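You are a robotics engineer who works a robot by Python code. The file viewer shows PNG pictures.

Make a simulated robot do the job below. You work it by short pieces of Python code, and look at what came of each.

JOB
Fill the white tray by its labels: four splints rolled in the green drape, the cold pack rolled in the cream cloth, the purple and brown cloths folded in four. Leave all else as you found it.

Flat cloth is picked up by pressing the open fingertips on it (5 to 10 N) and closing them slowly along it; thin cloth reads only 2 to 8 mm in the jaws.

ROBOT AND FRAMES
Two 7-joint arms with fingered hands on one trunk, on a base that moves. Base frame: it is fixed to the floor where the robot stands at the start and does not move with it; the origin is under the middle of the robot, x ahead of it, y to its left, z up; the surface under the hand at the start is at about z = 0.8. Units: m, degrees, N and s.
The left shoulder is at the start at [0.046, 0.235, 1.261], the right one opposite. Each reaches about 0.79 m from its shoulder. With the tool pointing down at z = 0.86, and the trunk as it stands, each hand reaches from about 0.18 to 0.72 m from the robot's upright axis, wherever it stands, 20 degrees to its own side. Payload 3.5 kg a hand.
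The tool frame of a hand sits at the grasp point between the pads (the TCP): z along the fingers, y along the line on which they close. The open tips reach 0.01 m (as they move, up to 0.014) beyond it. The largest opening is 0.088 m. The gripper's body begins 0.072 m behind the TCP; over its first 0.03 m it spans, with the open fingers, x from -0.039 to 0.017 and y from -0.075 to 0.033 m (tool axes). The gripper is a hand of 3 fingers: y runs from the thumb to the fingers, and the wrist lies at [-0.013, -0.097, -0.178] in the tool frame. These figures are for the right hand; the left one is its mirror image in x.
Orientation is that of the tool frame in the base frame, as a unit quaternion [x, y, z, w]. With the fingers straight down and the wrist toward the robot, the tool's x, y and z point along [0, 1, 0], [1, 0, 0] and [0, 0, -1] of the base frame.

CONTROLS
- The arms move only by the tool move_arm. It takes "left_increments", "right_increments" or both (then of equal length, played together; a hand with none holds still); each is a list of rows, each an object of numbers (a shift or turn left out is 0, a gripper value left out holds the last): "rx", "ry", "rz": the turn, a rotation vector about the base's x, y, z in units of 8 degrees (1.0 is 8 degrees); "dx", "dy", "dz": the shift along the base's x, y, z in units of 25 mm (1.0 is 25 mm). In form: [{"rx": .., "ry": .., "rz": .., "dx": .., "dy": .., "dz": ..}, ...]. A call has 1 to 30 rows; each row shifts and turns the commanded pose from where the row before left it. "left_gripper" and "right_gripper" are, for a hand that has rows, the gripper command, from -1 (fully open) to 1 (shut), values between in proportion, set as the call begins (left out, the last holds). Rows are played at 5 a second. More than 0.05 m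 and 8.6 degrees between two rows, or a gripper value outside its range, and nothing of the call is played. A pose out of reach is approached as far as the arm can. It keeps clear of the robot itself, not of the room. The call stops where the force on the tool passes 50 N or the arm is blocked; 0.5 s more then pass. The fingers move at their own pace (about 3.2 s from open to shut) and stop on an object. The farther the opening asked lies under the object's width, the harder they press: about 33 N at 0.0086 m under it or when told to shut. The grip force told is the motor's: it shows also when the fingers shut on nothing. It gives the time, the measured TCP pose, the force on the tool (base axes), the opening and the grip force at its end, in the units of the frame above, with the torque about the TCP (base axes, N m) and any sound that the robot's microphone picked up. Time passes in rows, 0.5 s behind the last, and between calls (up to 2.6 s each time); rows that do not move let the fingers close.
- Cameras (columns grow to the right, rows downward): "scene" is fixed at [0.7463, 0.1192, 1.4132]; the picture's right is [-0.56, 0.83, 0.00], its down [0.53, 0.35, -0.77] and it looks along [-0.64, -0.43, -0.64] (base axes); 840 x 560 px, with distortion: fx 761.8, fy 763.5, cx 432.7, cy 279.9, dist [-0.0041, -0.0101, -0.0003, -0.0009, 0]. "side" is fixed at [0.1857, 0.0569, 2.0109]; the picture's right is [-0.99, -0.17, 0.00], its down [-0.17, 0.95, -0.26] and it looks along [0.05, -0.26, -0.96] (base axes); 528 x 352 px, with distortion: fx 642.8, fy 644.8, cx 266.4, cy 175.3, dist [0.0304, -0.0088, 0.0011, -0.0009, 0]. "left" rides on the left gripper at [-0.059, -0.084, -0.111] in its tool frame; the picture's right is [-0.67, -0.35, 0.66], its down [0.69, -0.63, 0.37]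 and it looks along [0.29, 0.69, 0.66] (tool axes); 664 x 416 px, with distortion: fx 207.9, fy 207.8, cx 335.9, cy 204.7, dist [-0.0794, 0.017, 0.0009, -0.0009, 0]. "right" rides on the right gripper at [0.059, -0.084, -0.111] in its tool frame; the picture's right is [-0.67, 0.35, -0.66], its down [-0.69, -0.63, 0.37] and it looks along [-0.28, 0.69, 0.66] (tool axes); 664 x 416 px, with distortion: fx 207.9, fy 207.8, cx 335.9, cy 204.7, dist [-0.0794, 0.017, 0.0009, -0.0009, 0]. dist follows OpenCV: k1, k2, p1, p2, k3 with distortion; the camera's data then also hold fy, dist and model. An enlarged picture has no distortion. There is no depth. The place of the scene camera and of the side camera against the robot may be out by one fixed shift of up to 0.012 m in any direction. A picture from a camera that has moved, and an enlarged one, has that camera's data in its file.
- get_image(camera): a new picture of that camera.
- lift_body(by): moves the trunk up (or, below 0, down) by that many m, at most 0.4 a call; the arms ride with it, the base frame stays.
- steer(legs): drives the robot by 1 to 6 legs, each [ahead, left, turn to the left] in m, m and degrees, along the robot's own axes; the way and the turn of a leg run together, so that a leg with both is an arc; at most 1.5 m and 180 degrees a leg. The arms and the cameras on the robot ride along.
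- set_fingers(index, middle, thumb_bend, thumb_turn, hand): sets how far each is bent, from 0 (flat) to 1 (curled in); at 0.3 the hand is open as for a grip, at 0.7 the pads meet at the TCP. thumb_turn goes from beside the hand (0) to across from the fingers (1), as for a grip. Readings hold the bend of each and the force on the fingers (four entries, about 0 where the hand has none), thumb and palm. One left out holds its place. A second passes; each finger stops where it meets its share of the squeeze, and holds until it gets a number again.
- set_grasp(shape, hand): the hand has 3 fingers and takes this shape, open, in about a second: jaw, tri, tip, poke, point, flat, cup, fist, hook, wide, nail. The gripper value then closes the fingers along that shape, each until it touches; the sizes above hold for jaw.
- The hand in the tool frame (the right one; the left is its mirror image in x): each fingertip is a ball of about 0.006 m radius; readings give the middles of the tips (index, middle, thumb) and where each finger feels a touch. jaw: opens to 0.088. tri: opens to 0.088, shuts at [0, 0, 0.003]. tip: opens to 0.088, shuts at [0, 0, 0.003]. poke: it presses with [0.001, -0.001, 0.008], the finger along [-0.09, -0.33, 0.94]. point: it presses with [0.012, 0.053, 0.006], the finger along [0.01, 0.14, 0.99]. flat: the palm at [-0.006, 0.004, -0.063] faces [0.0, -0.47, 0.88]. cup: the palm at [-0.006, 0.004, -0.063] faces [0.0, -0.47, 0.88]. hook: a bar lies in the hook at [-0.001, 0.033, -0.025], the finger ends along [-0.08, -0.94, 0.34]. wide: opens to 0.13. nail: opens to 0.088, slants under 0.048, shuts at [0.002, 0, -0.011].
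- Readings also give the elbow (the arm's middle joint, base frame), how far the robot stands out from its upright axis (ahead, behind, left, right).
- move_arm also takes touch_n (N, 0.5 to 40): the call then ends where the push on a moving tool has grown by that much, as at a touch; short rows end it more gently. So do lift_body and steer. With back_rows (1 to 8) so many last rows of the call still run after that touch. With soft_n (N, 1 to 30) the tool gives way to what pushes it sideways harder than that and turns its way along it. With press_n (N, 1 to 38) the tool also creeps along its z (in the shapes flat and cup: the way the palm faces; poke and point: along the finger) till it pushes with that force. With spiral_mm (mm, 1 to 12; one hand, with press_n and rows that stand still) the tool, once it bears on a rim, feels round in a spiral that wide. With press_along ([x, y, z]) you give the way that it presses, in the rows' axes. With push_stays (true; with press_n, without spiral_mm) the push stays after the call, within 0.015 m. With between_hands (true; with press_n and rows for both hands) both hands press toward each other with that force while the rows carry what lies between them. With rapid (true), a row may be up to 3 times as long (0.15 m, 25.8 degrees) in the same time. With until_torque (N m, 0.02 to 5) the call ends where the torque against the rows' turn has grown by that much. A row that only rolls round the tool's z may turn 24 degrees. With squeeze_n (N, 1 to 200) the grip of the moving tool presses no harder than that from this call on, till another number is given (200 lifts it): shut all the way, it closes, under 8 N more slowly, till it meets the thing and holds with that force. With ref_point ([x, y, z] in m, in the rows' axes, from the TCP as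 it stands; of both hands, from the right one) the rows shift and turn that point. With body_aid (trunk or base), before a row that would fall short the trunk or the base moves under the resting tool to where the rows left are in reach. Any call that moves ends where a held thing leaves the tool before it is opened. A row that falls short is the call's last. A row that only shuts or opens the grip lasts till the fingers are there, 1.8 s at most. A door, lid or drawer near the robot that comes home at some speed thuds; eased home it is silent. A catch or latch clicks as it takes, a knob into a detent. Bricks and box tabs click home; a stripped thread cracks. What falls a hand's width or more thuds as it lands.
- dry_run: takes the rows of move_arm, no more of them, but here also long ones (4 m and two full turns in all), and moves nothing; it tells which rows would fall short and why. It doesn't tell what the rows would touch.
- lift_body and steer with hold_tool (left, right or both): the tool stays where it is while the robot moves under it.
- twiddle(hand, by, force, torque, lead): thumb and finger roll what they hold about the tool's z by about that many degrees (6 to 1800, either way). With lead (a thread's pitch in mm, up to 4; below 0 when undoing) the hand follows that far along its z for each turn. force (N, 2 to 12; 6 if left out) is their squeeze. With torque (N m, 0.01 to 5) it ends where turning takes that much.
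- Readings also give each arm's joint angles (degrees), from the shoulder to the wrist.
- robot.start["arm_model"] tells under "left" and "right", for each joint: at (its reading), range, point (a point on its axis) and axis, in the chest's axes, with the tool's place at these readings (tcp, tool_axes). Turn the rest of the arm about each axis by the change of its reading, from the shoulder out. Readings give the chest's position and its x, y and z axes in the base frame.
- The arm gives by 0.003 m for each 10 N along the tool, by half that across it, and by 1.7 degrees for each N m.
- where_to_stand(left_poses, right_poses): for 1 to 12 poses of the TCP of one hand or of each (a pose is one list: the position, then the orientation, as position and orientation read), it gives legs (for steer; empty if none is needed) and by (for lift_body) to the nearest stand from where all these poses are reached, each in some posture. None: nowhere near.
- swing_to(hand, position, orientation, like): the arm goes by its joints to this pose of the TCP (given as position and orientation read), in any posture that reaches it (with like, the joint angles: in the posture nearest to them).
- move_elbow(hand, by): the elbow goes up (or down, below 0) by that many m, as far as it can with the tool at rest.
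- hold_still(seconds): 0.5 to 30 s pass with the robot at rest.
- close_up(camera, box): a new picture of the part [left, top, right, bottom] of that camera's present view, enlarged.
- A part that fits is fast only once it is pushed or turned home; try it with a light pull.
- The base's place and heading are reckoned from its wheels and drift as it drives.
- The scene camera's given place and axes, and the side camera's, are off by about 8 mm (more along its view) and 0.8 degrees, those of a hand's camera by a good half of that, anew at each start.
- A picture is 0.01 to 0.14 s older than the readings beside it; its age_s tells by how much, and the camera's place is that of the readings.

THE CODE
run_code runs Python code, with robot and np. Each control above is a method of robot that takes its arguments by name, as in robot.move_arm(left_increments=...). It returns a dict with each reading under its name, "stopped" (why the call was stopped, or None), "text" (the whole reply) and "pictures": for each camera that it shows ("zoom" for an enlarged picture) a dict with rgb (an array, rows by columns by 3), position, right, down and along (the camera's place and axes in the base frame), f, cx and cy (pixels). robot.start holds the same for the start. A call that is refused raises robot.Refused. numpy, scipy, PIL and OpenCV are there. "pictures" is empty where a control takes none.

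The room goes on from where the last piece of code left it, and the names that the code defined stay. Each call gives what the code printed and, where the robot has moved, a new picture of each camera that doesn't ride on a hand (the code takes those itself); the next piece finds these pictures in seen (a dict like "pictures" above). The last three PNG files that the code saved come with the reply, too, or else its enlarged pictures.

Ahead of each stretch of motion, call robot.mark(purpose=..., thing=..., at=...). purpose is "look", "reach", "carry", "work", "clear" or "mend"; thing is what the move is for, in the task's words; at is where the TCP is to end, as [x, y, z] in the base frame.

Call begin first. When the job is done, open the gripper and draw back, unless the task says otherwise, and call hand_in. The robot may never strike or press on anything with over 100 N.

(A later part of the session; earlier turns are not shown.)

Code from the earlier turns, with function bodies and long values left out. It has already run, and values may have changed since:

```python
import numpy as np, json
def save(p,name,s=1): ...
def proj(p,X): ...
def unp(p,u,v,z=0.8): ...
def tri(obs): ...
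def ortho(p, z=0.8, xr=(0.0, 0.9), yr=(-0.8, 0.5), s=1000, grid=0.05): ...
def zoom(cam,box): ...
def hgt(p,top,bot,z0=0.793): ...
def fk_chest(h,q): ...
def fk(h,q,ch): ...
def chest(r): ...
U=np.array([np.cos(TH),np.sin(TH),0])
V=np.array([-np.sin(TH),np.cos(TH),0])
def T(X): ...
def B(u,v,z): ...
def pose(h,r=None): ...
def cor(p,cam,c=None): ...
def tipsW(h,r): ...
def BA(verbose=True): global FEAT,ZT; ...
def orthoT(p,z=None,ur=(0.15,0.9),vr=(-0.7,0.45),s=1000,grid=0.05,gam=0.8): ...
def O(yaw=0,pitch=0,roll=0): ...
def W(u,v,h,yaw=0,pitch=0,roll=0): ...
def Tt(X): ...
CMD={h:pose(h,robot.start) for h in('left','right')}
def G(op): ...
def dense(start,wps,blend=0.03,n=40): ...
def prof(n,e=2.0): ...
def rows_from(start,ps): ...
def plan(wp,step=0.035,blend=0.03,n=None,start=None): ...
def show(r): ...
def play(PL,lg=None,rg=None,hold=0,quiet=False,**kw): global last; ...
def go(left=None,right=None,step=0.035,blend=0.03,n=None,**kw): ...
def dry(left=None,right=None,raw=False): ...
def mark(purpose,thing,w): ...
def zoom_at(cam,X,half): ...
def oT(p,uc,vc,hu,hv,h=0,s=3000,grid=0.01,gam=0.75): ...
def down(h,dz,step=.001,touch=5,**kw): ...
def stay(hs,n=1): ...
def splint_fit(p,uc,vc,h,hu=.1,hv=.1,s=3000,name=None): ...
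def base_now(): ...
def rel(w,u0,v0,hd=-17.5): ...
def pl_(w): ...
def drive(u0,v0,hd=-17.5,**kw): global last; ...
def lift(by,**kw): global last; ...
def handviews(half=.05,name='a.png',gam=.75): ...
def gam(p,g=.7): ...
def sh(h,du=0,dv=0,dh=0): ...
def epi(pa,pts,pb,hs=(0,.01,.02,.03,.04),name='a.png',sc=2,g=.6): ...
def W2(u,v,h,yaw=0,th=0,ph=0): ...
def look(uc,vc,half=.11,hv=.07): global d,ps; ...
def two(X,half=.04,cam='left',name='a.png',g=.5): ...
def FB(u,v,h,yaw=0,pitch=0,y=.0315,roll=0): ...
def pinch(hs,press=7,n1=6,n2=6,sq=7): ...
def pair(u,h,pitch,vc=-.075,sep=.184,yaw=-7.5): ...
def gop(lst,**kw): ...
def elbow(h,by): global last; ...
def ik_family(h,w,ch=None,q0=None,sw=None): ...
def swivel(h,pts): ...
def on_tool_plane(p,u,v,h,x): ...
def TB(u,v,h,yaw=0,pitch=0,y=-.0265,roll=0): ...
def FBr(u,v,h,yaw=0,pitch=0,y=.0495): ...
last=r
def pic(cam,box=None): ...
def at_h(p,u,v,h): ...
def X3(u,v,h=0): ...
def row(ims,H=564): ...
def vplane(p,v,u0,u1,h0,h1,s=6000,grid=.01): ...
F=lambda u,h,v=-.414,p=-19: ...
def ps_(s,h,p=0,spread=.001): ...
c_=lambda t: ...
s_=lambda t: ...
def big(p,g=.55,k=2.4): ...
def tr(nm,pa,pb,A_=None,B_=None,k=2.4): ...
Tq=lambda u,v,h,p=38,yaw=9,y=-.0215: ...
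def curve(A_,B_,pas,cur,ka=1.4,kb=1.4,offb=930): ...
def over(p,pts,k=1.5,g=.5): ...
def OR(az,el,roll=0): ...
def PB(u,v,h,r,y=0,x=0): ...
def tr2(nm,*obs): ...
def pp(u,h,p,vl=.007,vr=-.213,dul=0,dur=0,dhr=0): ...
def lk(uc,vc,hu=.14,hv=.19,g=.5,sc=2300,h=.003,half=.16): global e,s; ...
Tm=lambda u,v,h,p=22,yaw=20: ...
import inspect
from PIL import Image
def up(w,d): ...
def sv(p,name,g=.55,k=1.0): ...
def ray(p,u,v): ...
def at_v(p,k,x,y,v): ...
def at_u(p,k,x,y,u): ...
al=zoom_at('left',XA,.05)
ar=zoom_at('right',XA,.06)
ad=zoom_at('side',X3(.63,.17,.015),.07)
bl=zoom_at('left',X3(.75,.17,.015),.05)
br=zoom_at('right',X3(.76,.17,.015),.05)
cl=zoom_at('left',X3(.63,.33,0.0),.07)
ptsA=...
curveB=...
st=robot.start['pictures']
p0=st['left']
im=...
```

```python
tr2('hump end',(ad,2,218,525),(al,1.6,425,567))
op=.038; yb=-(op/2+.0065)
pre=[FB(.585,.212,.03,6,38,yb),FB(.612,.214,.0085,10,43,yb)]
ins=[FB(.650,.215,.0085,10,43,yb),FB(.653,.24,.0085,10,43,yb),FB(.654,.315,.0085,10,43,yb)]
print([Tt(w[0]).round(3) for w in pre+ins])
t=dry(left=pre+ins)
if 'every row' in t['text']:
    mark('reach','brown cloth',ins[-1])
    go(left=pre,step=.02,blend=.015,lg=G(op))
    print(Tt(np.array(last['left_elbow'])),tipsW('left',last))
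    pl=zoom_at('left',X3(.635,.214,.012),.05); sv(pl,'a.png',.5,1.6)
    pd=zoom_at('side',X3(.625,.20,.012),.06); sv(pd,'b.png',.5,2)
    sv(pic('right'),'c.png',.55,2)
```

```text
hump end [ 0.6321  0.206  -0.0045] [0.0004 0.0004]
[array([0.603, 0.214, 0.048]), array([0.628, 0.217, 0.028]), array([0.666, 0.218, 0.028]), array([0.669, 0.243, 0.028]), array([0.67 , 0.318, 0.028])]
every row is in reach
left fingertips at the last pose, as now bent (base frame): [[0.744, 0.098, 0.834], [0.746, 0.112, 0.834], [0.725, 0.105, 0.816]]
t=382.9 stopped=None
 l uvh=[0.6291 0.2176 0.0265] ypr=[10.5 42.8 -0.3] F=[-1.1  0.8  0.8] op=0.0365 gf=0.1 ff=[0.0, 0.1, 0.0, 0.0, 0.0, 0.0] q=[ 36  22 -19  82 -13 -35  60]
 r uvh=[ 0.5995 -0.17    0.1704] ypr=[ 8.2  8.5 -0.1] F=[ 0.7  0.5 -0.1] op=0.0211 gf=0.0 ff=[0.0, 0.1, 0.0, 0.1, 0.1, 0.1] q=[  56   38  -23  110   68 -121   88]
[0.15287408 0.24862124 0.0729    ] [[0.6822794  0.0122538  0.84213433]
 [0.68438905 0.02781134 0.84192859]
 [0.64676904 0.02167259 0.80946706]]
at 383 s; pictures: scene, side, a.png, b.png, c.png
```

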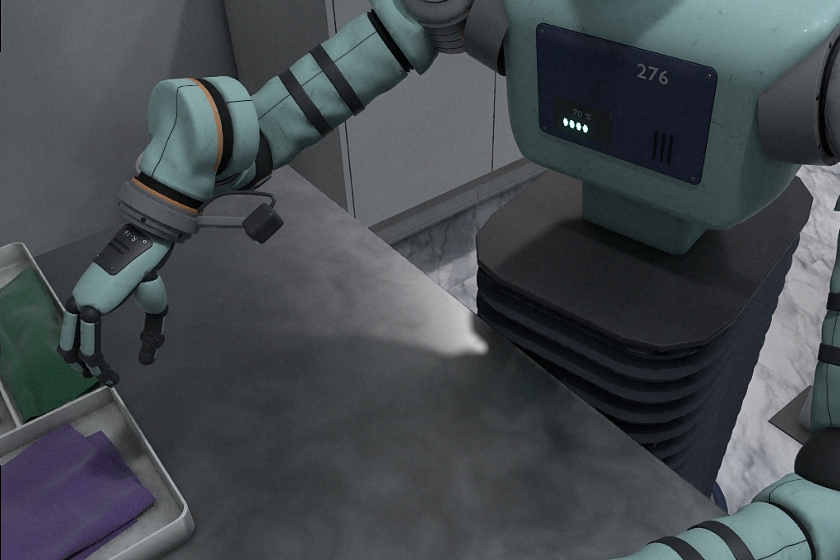

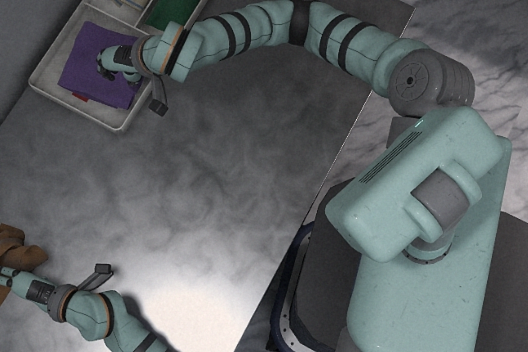

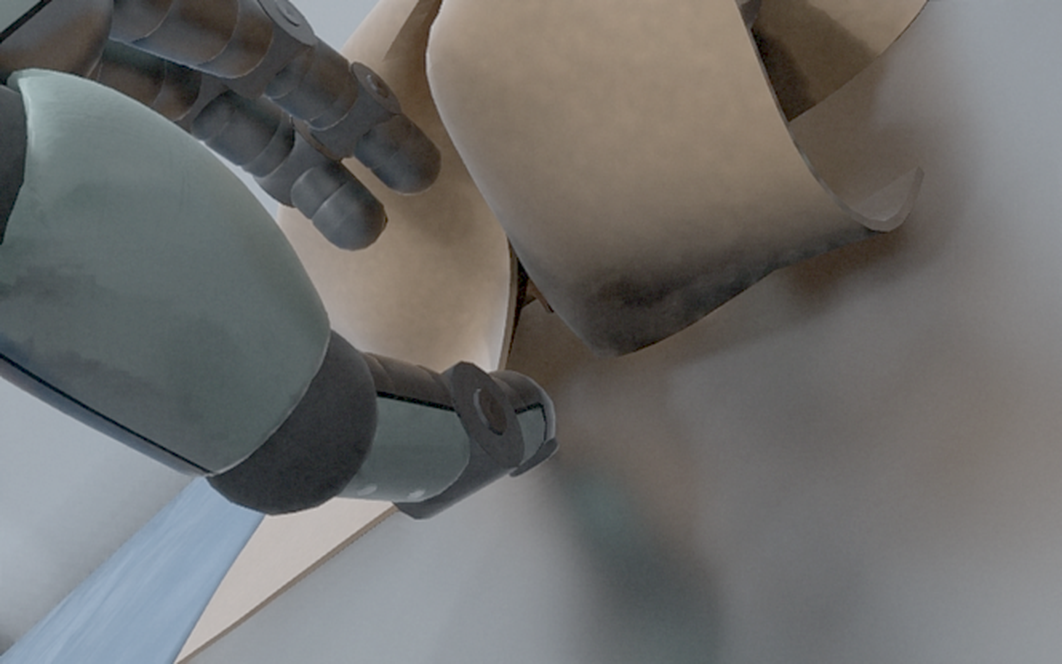

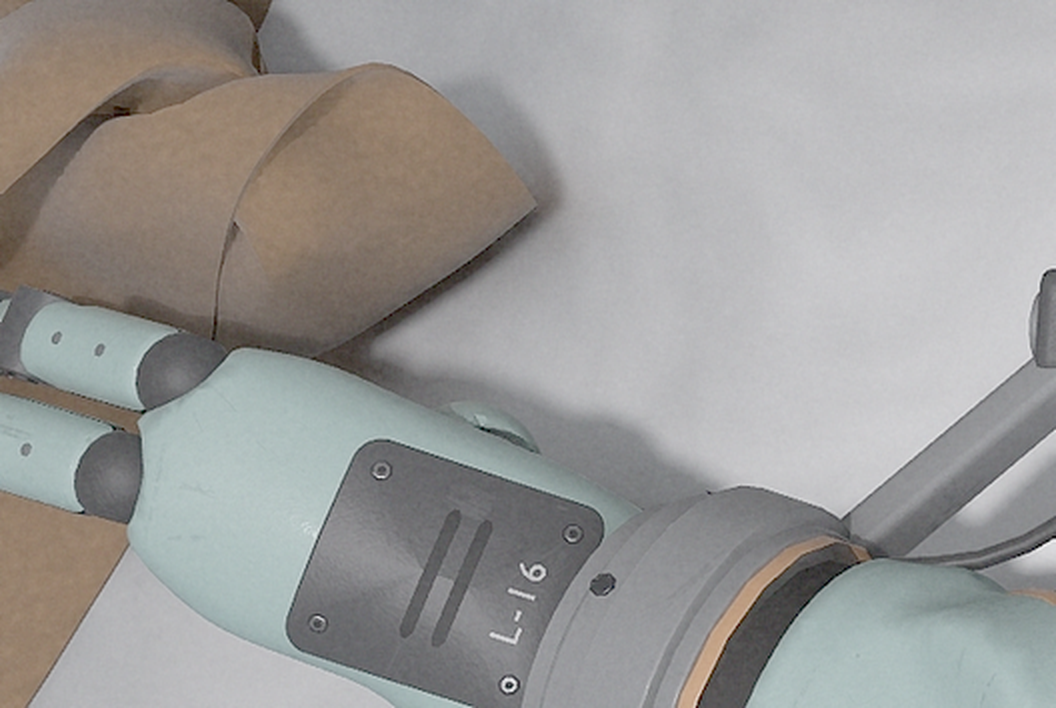

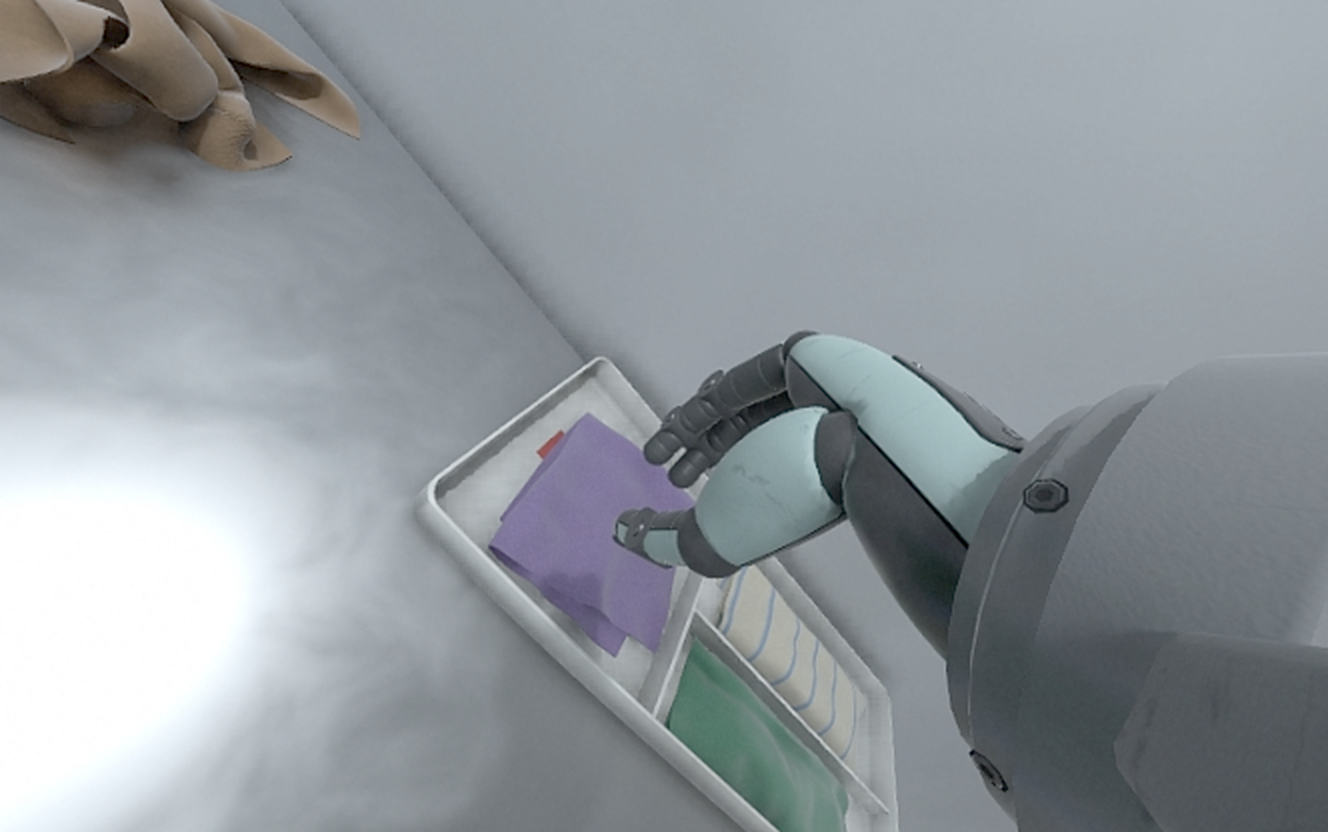

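```python
for xy in [(511,245),(516,280),(511,330),(503,368),(395,510),(300,578),(180,660)]: print(xy,at_u(pl,1.6,*xy,.6325).round(4))
print('hump end',at_h(pl,612/1.6,355/1.6,.003),at_h(pl,552/1.6,311/1.6,.003))
print([Tt(x).round(4) for x in tipsW('left',last)])
pl=zoom_at('left',X3(.63,.214,.010),.02); sv(pl,'a.png',.4,1.6)
```

```text
(511, 245) [0.6325 0.2043 0.0232]
(516, 280) [0.6325 0.2081 0.0186]
(511, 330) [0.6325 0.2151 0.0131]
(503, 368) [0.6325 0.2213 0.0092]
(395, 510) [0.6325 0.2584 0.0013]
(300, 578) [0.6325 0.2868 0.0019]
(180, 660) [0.6325 0.3285 0.0034]
hump end [0.62536091 0.20219025 0.003     ] [0.66060457 0.22301153 0.003     ]
[array([0.65  , 0.2159, 0.041 ]), array([0.6474, 0.2313, 0.0408]), array([0.6133, 0.2142, 0.0084])]
at 383 s; pictures: a.png
```

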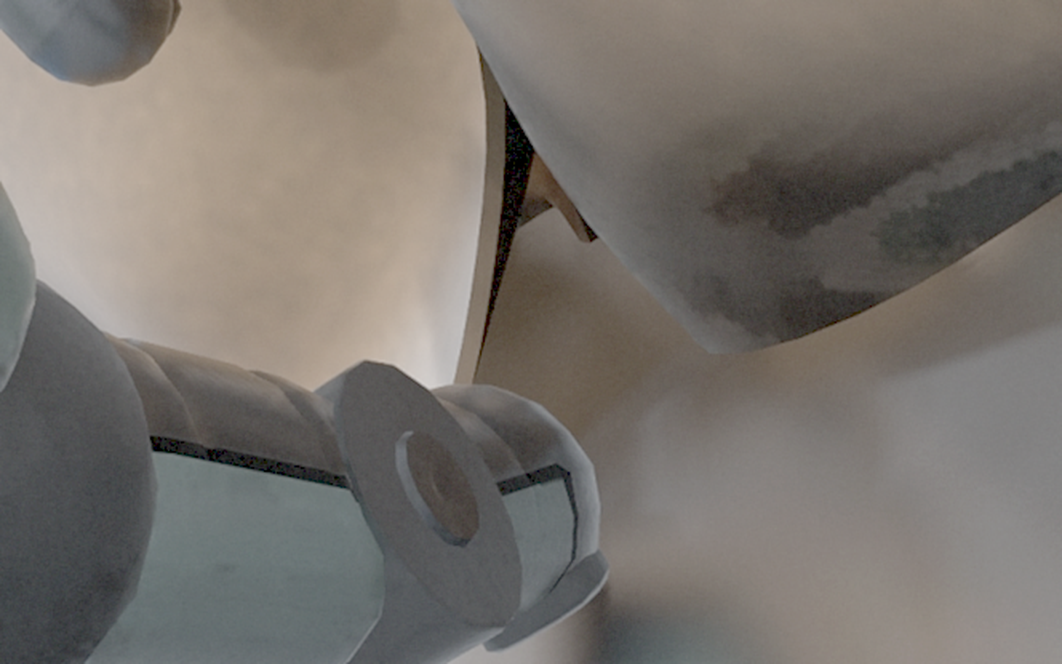

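```python
go(left=[FB(.628,.2115,.0082,10,43,yb),FB(.647,.213,.0082,10,43,yb),FB(.651,.228,.0085,10,43,yb),FB(.652,.262,.0085,10,43,yb)],step=.009,blend=.006)
print(Tt(np.array(last['left_elbow'])),[Tt(x).round(4) for x in tipsW('left',last)])
pl=zoom_at('left',X3(.645,.27,.012),.055); sv(pl,'a.png',.5,1.6)
pd=zoom_at('side',X3(.625,.22,.012),.07); sv(pd,'b.png',.5,2)
```

```text
t=385.5 stopped=None
 l uvh=[0.6676 0.2655 0.0275] ypr=[ 9.5 43.1  0.2] F=[-0.9 -3.1  2. ] op=0.0365 gf=0.1 ff=[0.1, 0.0, 0.0, 0.1, 0.1, 0.0] q=[ 44  26 -19  68 -12 -24  59]
 r uvh=[ 0.5996 -0.1699  0.1704] ypr=[ 8.2  8.5 -0.1] F=[ 0.6  0.6 -0.1] op=0.0211 gf=0.0 ff=[0.0, 0.0, 0.1, 0.0, 0.0, 0.1] q=[  56   39  -23  110   68 -121   88]
[0.18600506 0.26326151 0.102     ] [array([0.6884, 0.2634, 0.0421]), array([0.6859, 0.2789, 0.042 ]), array([0.6518, 0.2623, 0.0093])]
at 385 s; pictures: scene, side, a.png, b.png
```

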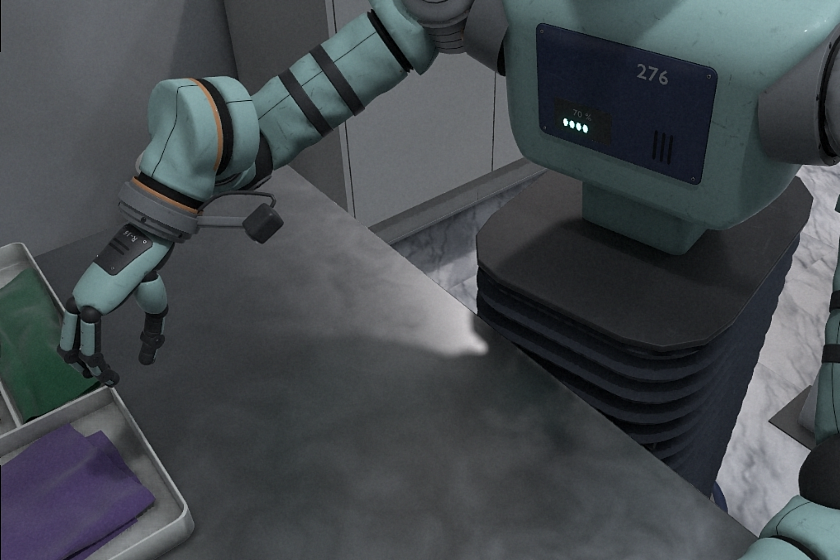

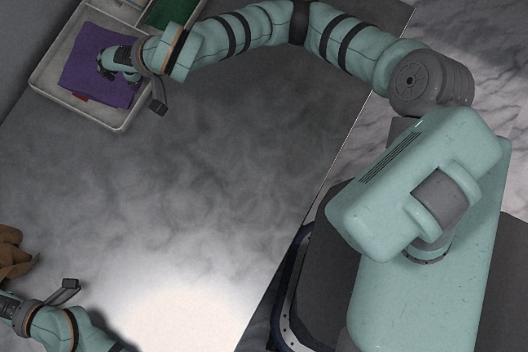

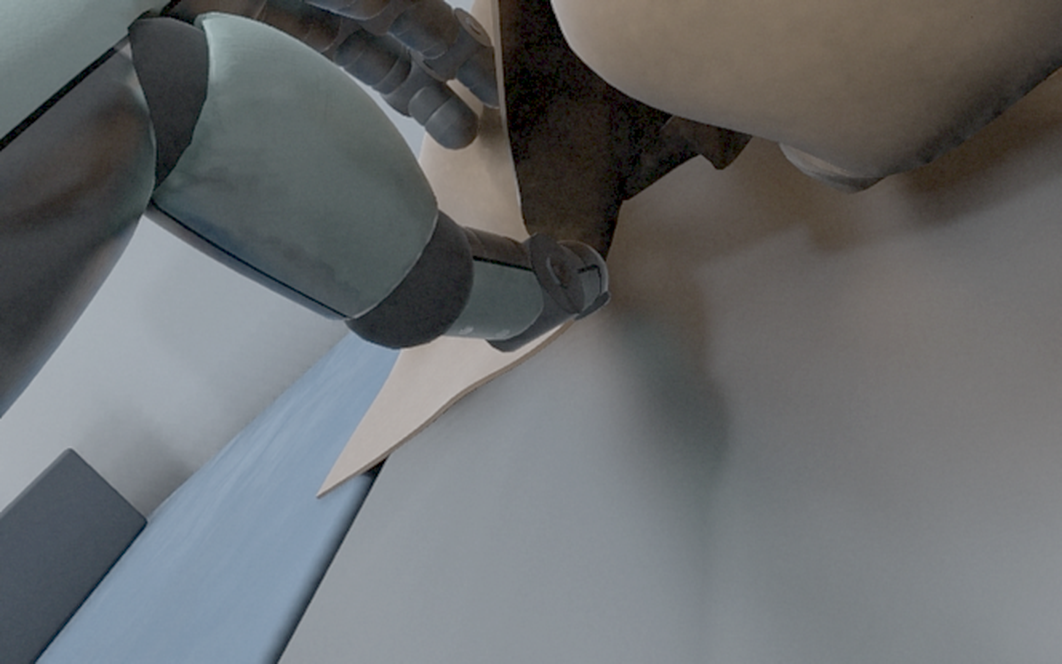

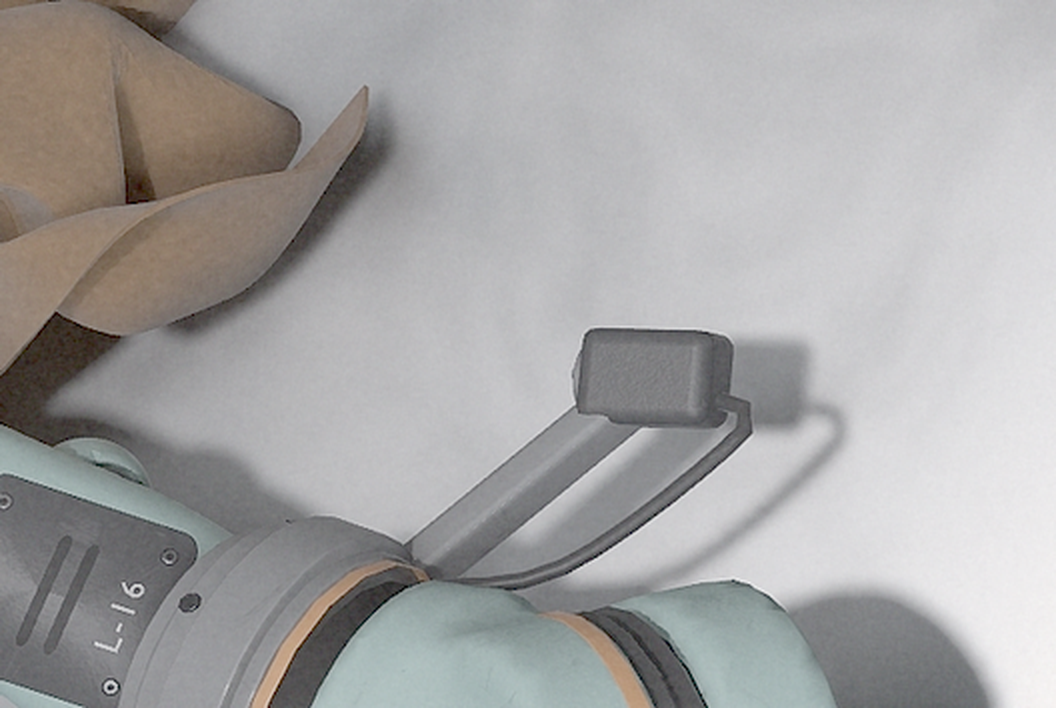

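```python
XA=X3(.625,.16,.012)
al=pic('left'); ar=zoom_at('right',X3(.64,.15,.0),.06); ad=zoom_at('side',X3(.63,.18,.015),.05)
sv(al,'a.png',.5,2); sv(ar,'b.png',.5,1.6); sv(ad,'c.png',.5,2)
```

```text
at 385 s; pictures: a.png, b.png, c.png
```

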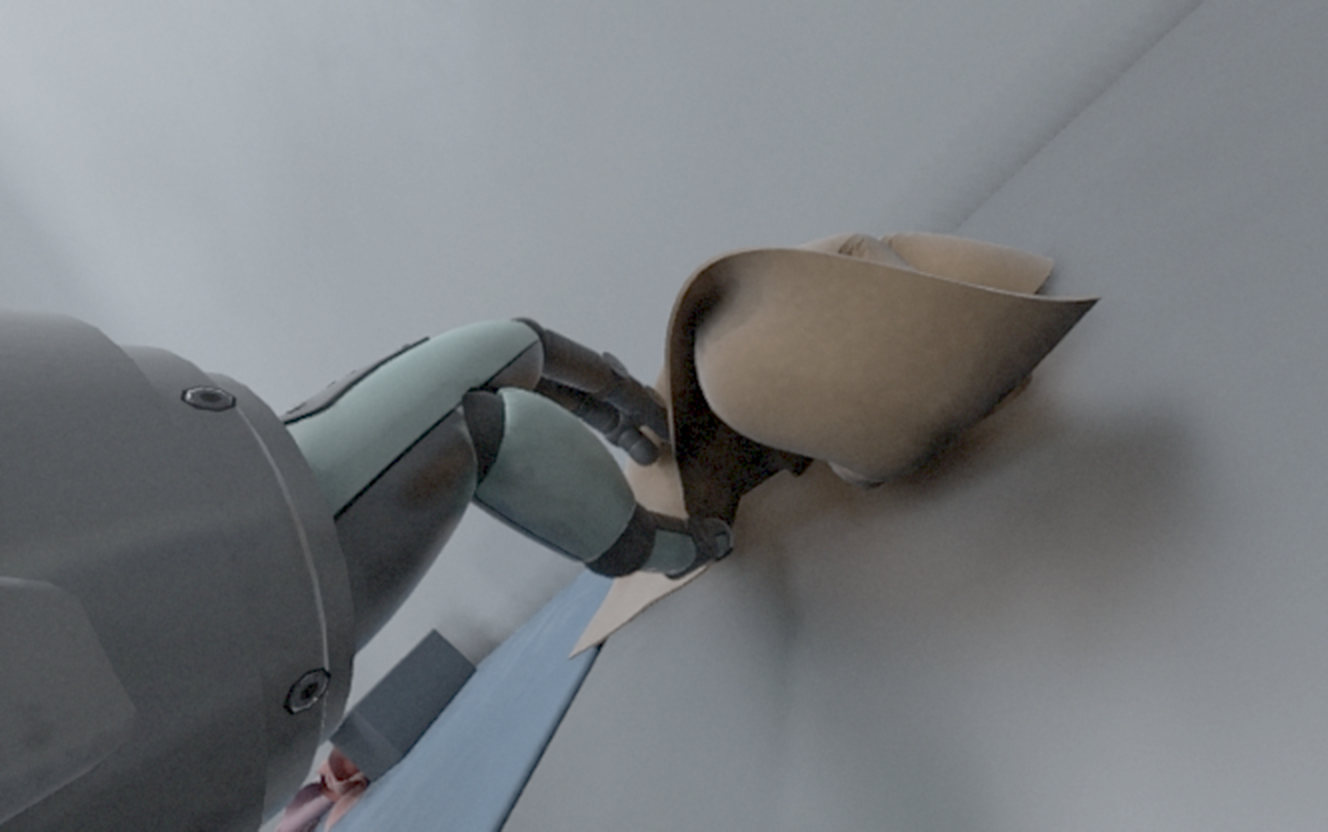

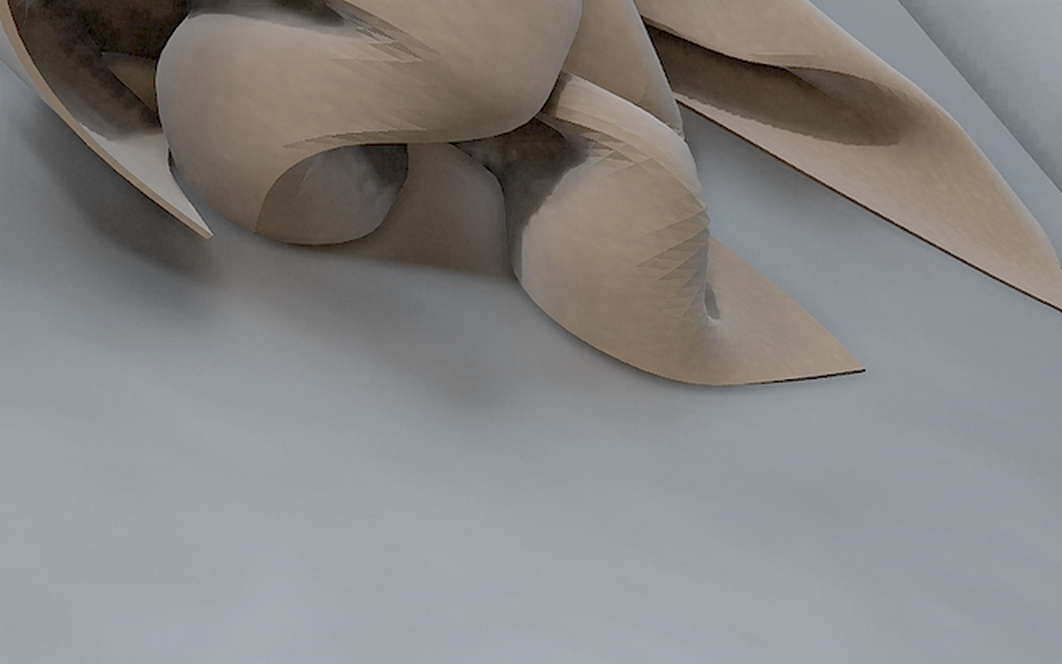

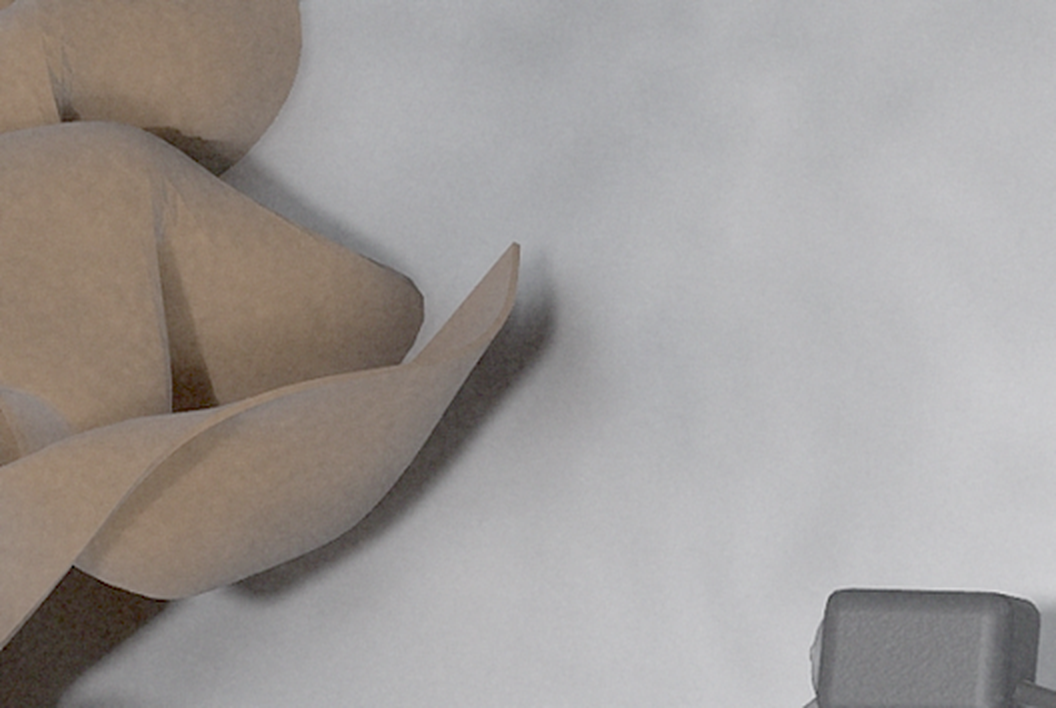

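```python
tr2('A',(al,2,1099,298),(ar,1.6,210,236))
tr2('A',(al,2,1099,298),(ad,2,517,243))
tr2('A',(ar,1.6,210,236),(ad,2,517,243))
top=[(1099,298),(1060,299),(1020,296),(970,286),(920,274),(870,262),(820,252),(770,249),(730,255),(695,277),(675,310),(668,350),(671,420),(680,480),(688,518)]
low=[(1099,298),(1070,326),(1040,358),(1010,388),(980,418),(940,448),(900,474)]
print('top vs right'); curve(al,ar,top[:7],[(210,236),(170,205),(130,172),(90,140),(55,105),(25,60),(5,10)],2,1.6,0)
print('top vs side'); curve(al,ad,top,[(517,243),(490,275),(450,322),(405,364),(340,372),(270,393),(200,430),(150,470),(110,520),(70,570),(20,630),(0,655)],2,2,0)
print('low vs side'); curve(al,ad,low,[(519,245),(518,290),(505,325),(470,375),(430,440),(390,490),(350,530),(290,560),(230,585)],2,2,0)
print('low vs right'); curve(al,ar,low,[(210,236),(190,200),(172,170),(162,135)],2,1.6,0)
print('roll',at_h(ar,180/1.6,200/1.6,.005),at_h(ar,250/1.6,235/1.6,.002),at_h(ad,422/2,305/2,.008))
print('D',at_h(al,569/2,657/2,.002))
```

```text
A [0.6202 0.158  0.0108] [0.0019 0.0019]
A [0.6222 0.1577 0.0114] [0.0009 0.0009]
A [0.6207 0.1571 0.0099] [0.0015 0.0015]
top vs right
(1099, 298) [143. 182.] [0.6148 0.1611 0.0152] [0. 0.]
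(1060, 299) [ 77. 127.] [0.6112 0.1657 0.0202] [0. 0.]
(1020, 296) [39. 81.] [0.61   0.1693 0.0247] [0. 0.]
(970, 286) [12. 28.] [0.6102 0.1728 0.0303] [0. 0.]
(920, 274) [ 5. 10.] [0.6108 0.1748 0.0344] [0.0022 0.0022]
(870, 262) [ 5. 10.] [0.6107 0.1761 0.038 ] [0.0058 0.0058]
(820, 252) [ 5. 10.] [0.6099 0.1776 0.0416] [0.0094 0.0094]
top vs side
(1099, 298) [508. 253.] [0.6219 0.1586 0.0118] [0. 0.]
(1060, 299) [488. 277.] [0.621  0.1627 0.016 ] [0.0001 0.0001]
(1020, 296) [467. 302.] [0.6198 0.1668 0.0211] [0. 0.]
(970, 286) [443. 329.] [0.618  0.1711 0.0281] [0.0001 0.0001]
(920, 274) [417. 353.] [0.6166 0.1752 0.0352] [0. 0.]
(870, 262) [378. 367.] [0.6176 0.1789 0.042 ] [0. 0.]
(820, 252) [325. 376.] [0.6205 0.1829 0.0489] [0. 0.]
(770, 249) [270. 393.] [0.6232 0.188  0.0558] [0.0001 0.0001]
(730, 255) [218. 420.] [0.6252 0.1939 0.0609] [0. 0.]
(695, 277) [161. 462.] [0.6278 0.2019 0.0638] [0.0001 0.0001]
(675, 310) [116. 512.] [0.6297 0.2104 0.0629] [0.0001 0.0001]
(668, 350) [ 74. 565.] [0.6325 0.2192 0.0586] [0. 0.]
(671, 420) [  0. 655.] [0.6393 0.2351 0.0466] [0.0001 0.0001]
(680, 480) [  0. 655.] [0.6409 0.2411 0.0343] [0.0058 0.0058]
(688, 518) [  0. 655.] [0.6416 0.2445 0.0261] [0.0094 0.0094]
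low vs side
(1099, 298) [518. 269.] [0.6189 0.1597 0.0133] [0. 0.]
(1070, 326) [509. 314.] [0.6164 0.1657 0.0137] [0. 0.]
(1040, 358) [488. 349.] [0.6169 0.1713 0.0123] [0.0001 0.0001]
(1010, 388) [464. 385.] [0.6176 0.1772 0.0109] [0. 0.]
(980, 418) [438. 426.] [0.6181 0.1837 0.0095] [0. 0.]
(940, 448) [403. 474.] [0.6191 0.1918 0.0088] [0.0001 0.0001]
(900, 474) [356. 524.] [0.6213 0.2007 0.0081] [0. 0.]
low vs right
(1099, 298) [193. 206.] [0.6191 0.1596 0.0131] [0. 0.]
(1070, 326) [184. 191.] [0.6206 0.1644 0.0117] [0. 0.]
(1040, 358) [175. 175.] [0.6225 0.1702 0.0095] [0. 0.]
(1010, 388) [169. 159.] [0.6249 0.1764 0.0072] [0. 0.]
(980, 418) [164. 142.] [0.6279 0.1834 0.0044] [0. 0.]
(940, 448) [162. 135.] [6.319e-01 1.921e-01 4.000e-04] [0.0016 0.0016]
(900, 474) [162. 135.] [ 0.6361  0.2012 -0.0039] [0.0045 0.0045]
roll [0.62219545 0.16953318 0.005     ] [0.62825559 0.16632815 0.002     ] [0.63007635 0.17063031 0.008     ]
D [0.66345314 0.37651897 0.002     ]
at 385 s; pictures: none, as the robot has not moved
```

```python
from scipy.spatial.transform import Rotation as Rot
def RT(yaw,pitch,roll):
    # yaw about up, then roll about the hand's ahead axis (z toward +v for roll>0), then pitch about tool x
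    r0=W(0,0,0,yaw,0)[1]
    y=r0.as_matrix()[:,1]
    r1=Rot.from_rotvec(np.radians(roll)*y)*r0
    x=r1.as_matrix()[:,0]
    return Rot.from_rotvec(-np.radians(pitch)*x)*r1
def tv(d): return np.array([d@U,d@V,d[2]])
def PW(u,v,h,r): return (W(u,v,h)[0],r)
print([tv(c).round(2) for c in RT(0,20,0).as_matrix().T],[tv(c).round(2) for c in W(0,0,0,0,20)[1].as_matrix().T])
def body(h,w):
    s=1 if h=='right' else -1
    pts={'cam':(.059,-.084,-.111),'wrist':(-.013,-.097,-.178),'flange':(-.011,-.055,-.12),'palm':(-.005,-.015,-.085),'thumbbase':(0,-.035,-.055),'knuckle':(0,.033,-.035)}
    return {k:Tt(w[0]+w[1].apply([s*a,b,c])) for k,(a,b,c) in pts.items()}
rad={'cam':.022,'wrist':.055,'flange':.045,'palm':.03,'thumbbase':.015,'knuckle':.016}
def clear(wl,wr):
    bl_,br_=body('left',wl),body('right',wr)
    return sorted([(round(np.linalg.norm(bl_[a]-br_[b])-rad[a]-rad[b],3),a,b) for a in bl_ for b in br_])[:3]
for (yw,pt,rl) in [(15,10,40),(10,15,45),(20,10,35),(25,5,45)]:
    r=RT(yw,pt,rl); g=PW(.618,.187,.034,r); pre=(g[0]-.06*r.as_matrix()[:,2],r)
    print(yw,pt,rl,[tv(c).round(2) for c in r.as_matrix().T],clear(CMD['left'],g),{k:x.round(3) for k,x in body('right',g).items()})
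    dry(right=[PW(.58,.02,.14,r),pre,g])
```

```text
[array([0., 1., 0.]), array([ 0.94, -0.  ,  0.34]), array([ 0.34, -0.  , -0.94])] [array([0., 1., 0.]), array([ 0.94, -0.  ,  0.34]), array([ 0.34,  0.  , -0.94])]
15 10 40 [array([-0.2 ,  0.74,  0.64]), array([0.98, 0.15, 0.13]), array([ 0.  ,  0.66, -0.75])] [(np.float64(0.023), 'cam', 'thumbbase'), (np.float64(0.043), 'cam', 'palm'), (np.float64(0.045), 'cam', 'flange')] {'cam': array([0.524, 0.145, 0.144]), 'wrist': array([0.525, 0.046, 0.147]), 'flange': array([0.566, 0.092, 0.11 ]), 'palm': array([0.604, 0.125, 0.093]), 'thumbbase': array([0.583, 0.146, 0.071]), 'knuckle': array([0.65 , 0.169, 0.065])}
every row is in reach
right fingertips at the last pose, as now bent (base frame): [[0.66, -0.002, 0.838], [0.659, -0.013, 0.829], [0.627, -0.002, 0.832]]
10 15 45 [array([-0.12,  0.7 ,  0.71]), array([ 0.98, -0.01,  0.18]), array([ 0.14,  0.72, -0.68])] [(np.float64(0.015), 'cam', 'thumbbase'), (np.float64(0.035), 'cam', 'flange'), (np.float64(0.035), 'cam', 'palm')] {'cam': array([0.513, 0.149, 0.136]), 'wrist': array([0.5  , 0.051, 0.129]), 'flange': array([0.549, 0.094, 0.098]), 'palm': array([0.592, 0.123, 0.086]), 'thumbbase': array([0.576, 0.148, 0.065]), 'knuckle': array([0.646, 0.161, 0.064])}
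every row is in reach
right fingertips at the last pose, as now bent (base frame): [[0.66, -0.005, 0.84], [0.658, -0.015, 0.83], [0.628, 0.001, 0.831]]
20 10 35 [array([-0.28,  0.77,  0.57]), array([0.96, 0.24, 0.14]), array([-0.03,  0.59, -0.81])] [(np.float64(0.025), 'cam', 'thumbbase'), (np.float64(0.045), 'cam', 'palm'), (np.float64(0.046), 'wrist', 'cam')] {'cam': array([0.524, 0.146, 0.145]), 'wrist': array([0.534, 0.048, 0.156]), 'flange': array([0.572, 0.094, 0.117]), 'palm': array([0.608, 0.129, 0.098]), 'thumbbase': array([0.586, 0.146, 0.073]), 'knuckle': array([0.651, 0.174, 0.067])}
every row is in reach
right fingertips at the last pose, as now bent (base frame): [[0.659, -0.001, 0.838], [0.66, -0.012, 0.83], [0.627, -0.004, 0.831]]
25 5 45 [array([-0.3 ,  0.64,  0.71]), array([0.93, 0.37, 0.06]), array([-0.22,  0.68, -0.7 ])] [(np.float64(0.038), 'cam', 'thumbbase'), (np.float64(0.057), 'palm', 'knuckle'), (np.float64(0.058), 'cam', 'palm')] {'cam': array([0.547, 0.119, 0.149]), 'wrist': array([0.571, 0.023, 0.144]), 'flange': array([0.596, 0.079, 0.107]), 'palm': array([0.624, 0.121, 0.089]), 'thumbbase': array([0.598, 0.137, 0.071]), 'knuckle': array([0.656, 0.175, 0.061])}
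right hand would fall short: row 3 (row 3: the arm is stretched; short by 0.016 m and 0.0 degrees; the last pose is in reach with the trunk moved by -0.1 m; with body_aid the robot looks for a place from which the rows are in reach)
right fingertips at the last pose, as now bent (base frame): [[0.659, 0.001, 0.838], [0.66, -0.009, 0.828], [0.626, -0.005, 0.833]]
at 385 s; pictures: scene, side
```

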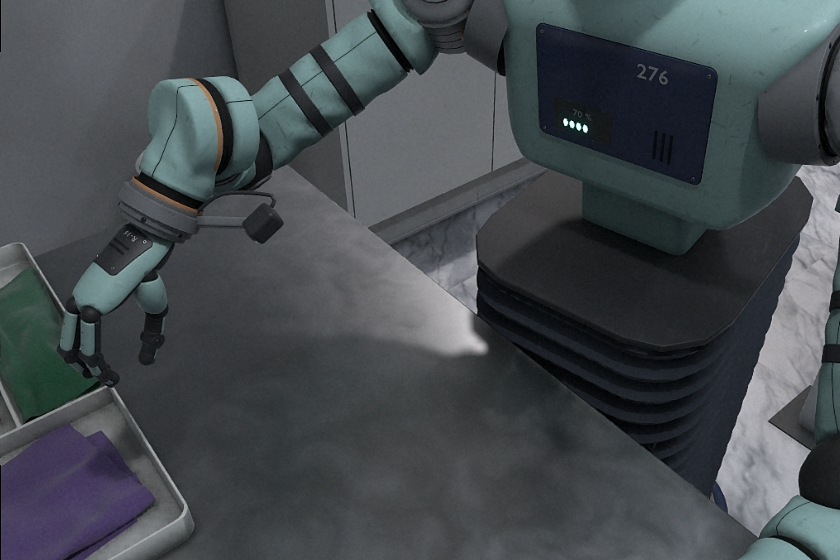

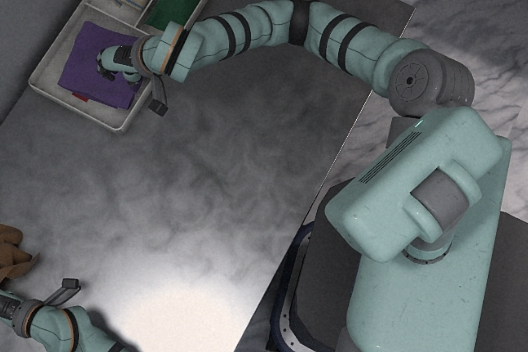

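```python
rA=RT(16,10,38); gA=PW(.618,.186,.033,rA); zA=rA.as_matrix()[:,2]
pre=(gA[0]-.03*zA,rA)
path=[PW(.60,.04,.15,RT(14,10,30)),(gA[0]-.075*zA,rA),pre]
t=dry(right=path+[gA])
if 'every row' in t['text']:
    mark('reach','brown cloth',gA)
    go(right=path,step=.028,blend=.02)
    print(Tt(np.array(last['right_elbow'])),[Tt(x).round(4) for x in tipsW('right',last)])
    al=zoom_at('left',X3(.618,.175,.035),.045); ar=zoom_at('right',X3(.618,.18,.03),.04); ad=zoom_at('side',X3(.62,.17,.03),.06)
    sv(al,'a.png',.5,1.6); sv(ar,'b.png',.5,1.6); sv(ad,'c.png',.5,2)
```

```text
every row is in reach
right fingertips at the last pose, as now bent (base frame): [[0.659, -0.003, 0.837], [0.659, -0.014, 0.829], [0.627, -0.003, 0.83]]
t=389.3 stopped=None
 l uvh=[0.668  0.2661 0.0279] ypr=[ 9.6 43.1  0.2] F=[-2.1 -2.3  1.3] op=0.0365 gf=0.1 ff=[0.1, 0.0, 0.1, 0.0, 0.0, 0.0] q=[ 44  26 -19  68 -12 -24  59]
 r uvh=[0.6185 0.167  0.0559] ypr=[ 9.9  7.7 38.5] F=[ 0.2 -0.9 -0.5] op=0.0211 gf=0.1 ff=[0.0, 0.0, 0.1, 0.0, 0.1, 0.0] q=[ 71   2 -39  49  35 -44  78]
[ 0.35608531 -0.20632842  0.1789    ] [array([0.6335, 0.1754, 0.0591]), array([0.6359, 0.165 , 0.0504]), array([0.6023, 0.1656, 0.0517])]
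at 389 s; pictures: scene, side, a.png, b.png, c.png
```

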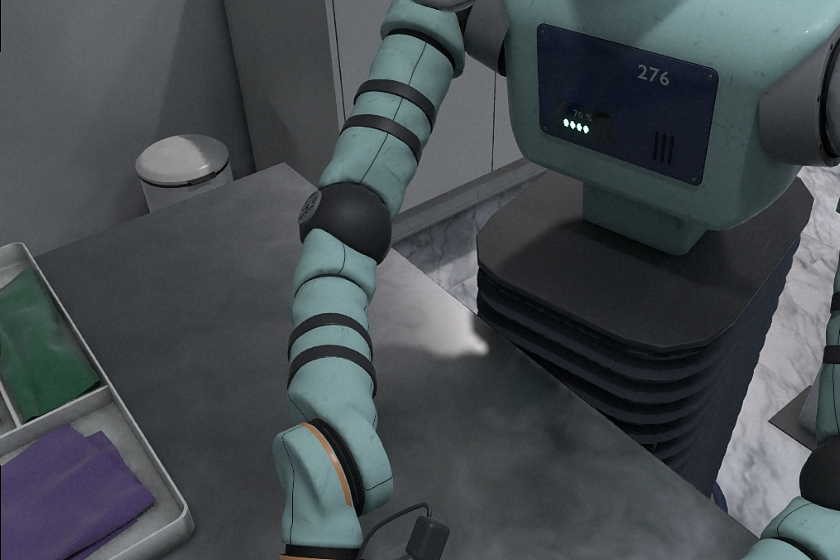

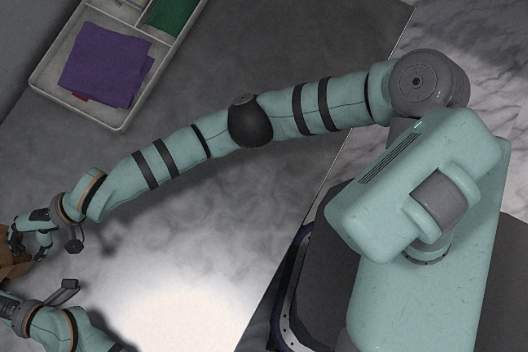

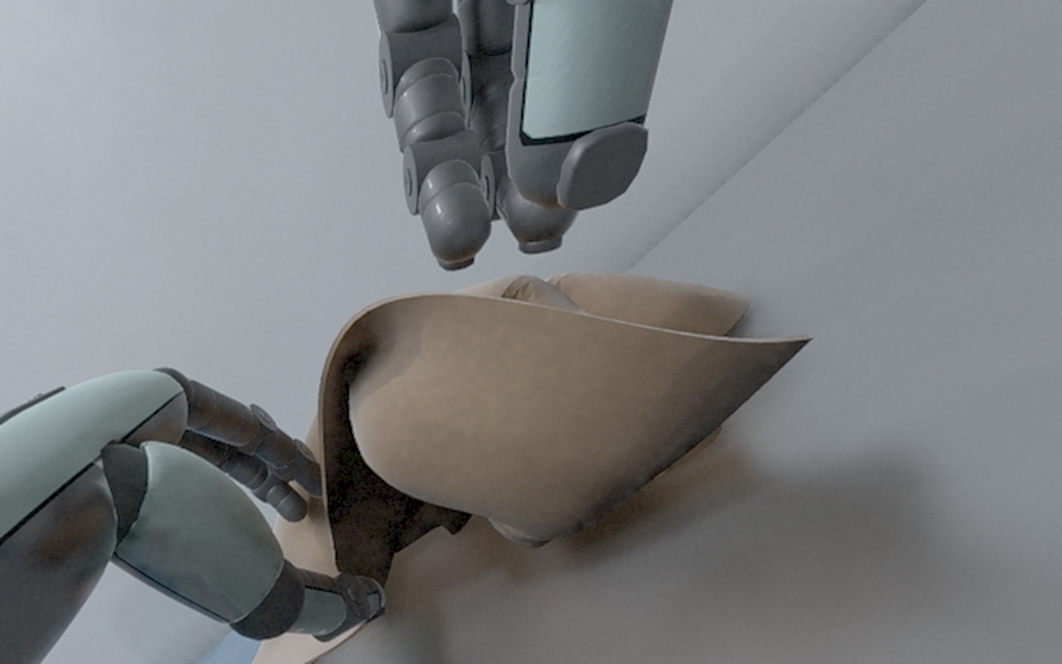

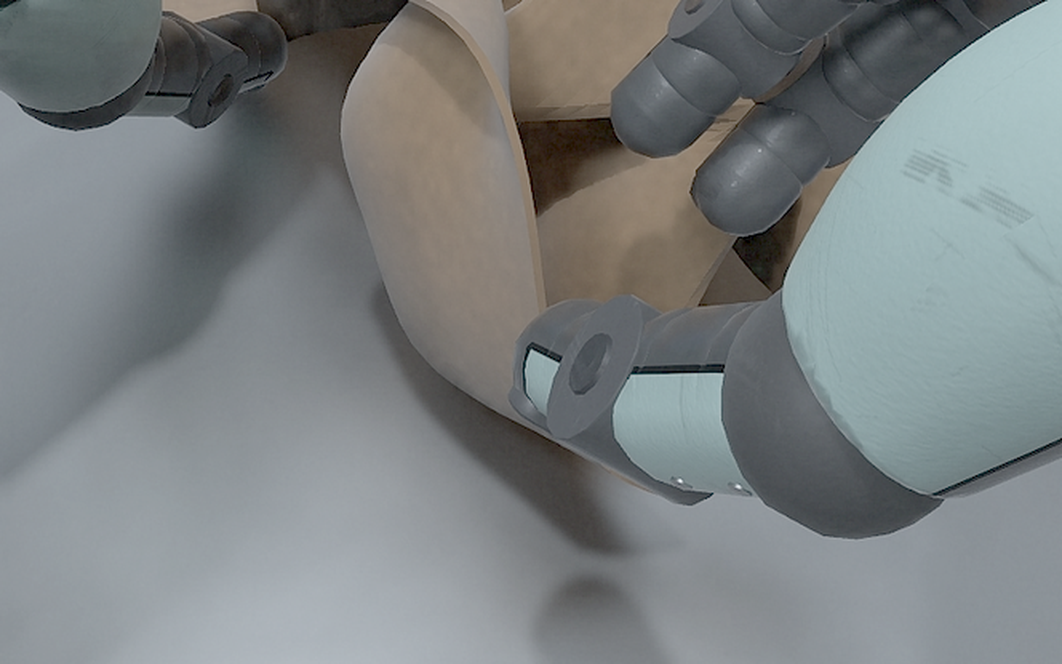

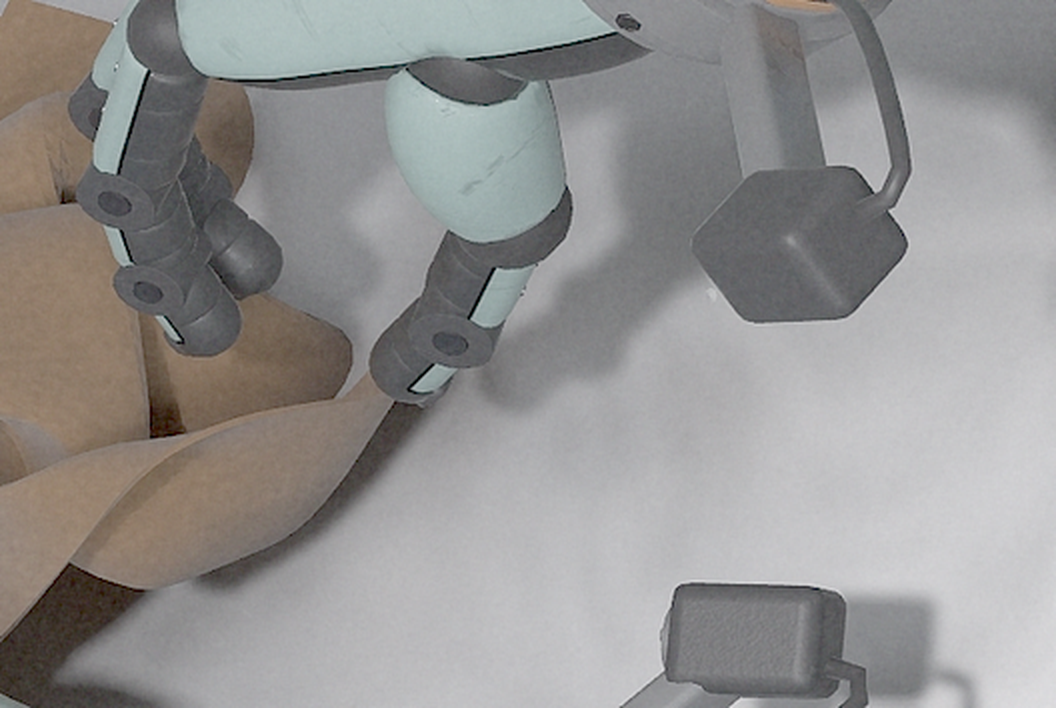

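```python
gA=PW(.616,.183,.031,rA)
go(right=[gA],step=.007,rg=G(.014),quiet=True)
play({'right':[PW(.6165,.183,.031,rA),PW(.617,.183,.0312,rA),PW(.617,.183,.0315,rA),PW(.617,.183,.032,rA),PW(.617,.183,.032,rA)]},rg=1,squeeze_n=7)
al=zoom_at('left',X3(.618,.175,.035),.045); ar=zoom_at('right',X3(.618,.18,.03),.04); ad=zoom_at('side',X3(.62,.17,.03),.06)
sv(al,'a.png',.5,1.6); sv(ar,'b.png',.5,1.6); sv(ad,'c.png',.5,2)
```

```text
t=392.8 stopped=None
 l uvh=[0.668  0.2661 0.0279] ypr=[ 9.6 43.1  0.2] F=[-1.4 -2.   0.8] op=0.0365 gf=0.2 ff=[0.0, 0.1, 0.1, 0.0, 0.0, 0.1] q=[ 44  26 -19  68 -12 -24  59]
 r uvh=[0.6163 0.1823 0.032 ] ypr=[ 9.9  7.7 38.5] F=[-1.4 -0.5 -1. ] op=0.0000 gf=6.9 ff=[0.1, 0.0, 0.0, 0.1, 0.0, 0.0] q=[ 74  -1 -44  39  35 -36  79]
at 393 s; pictures: scene, side, a.png, b.png, c.png
```

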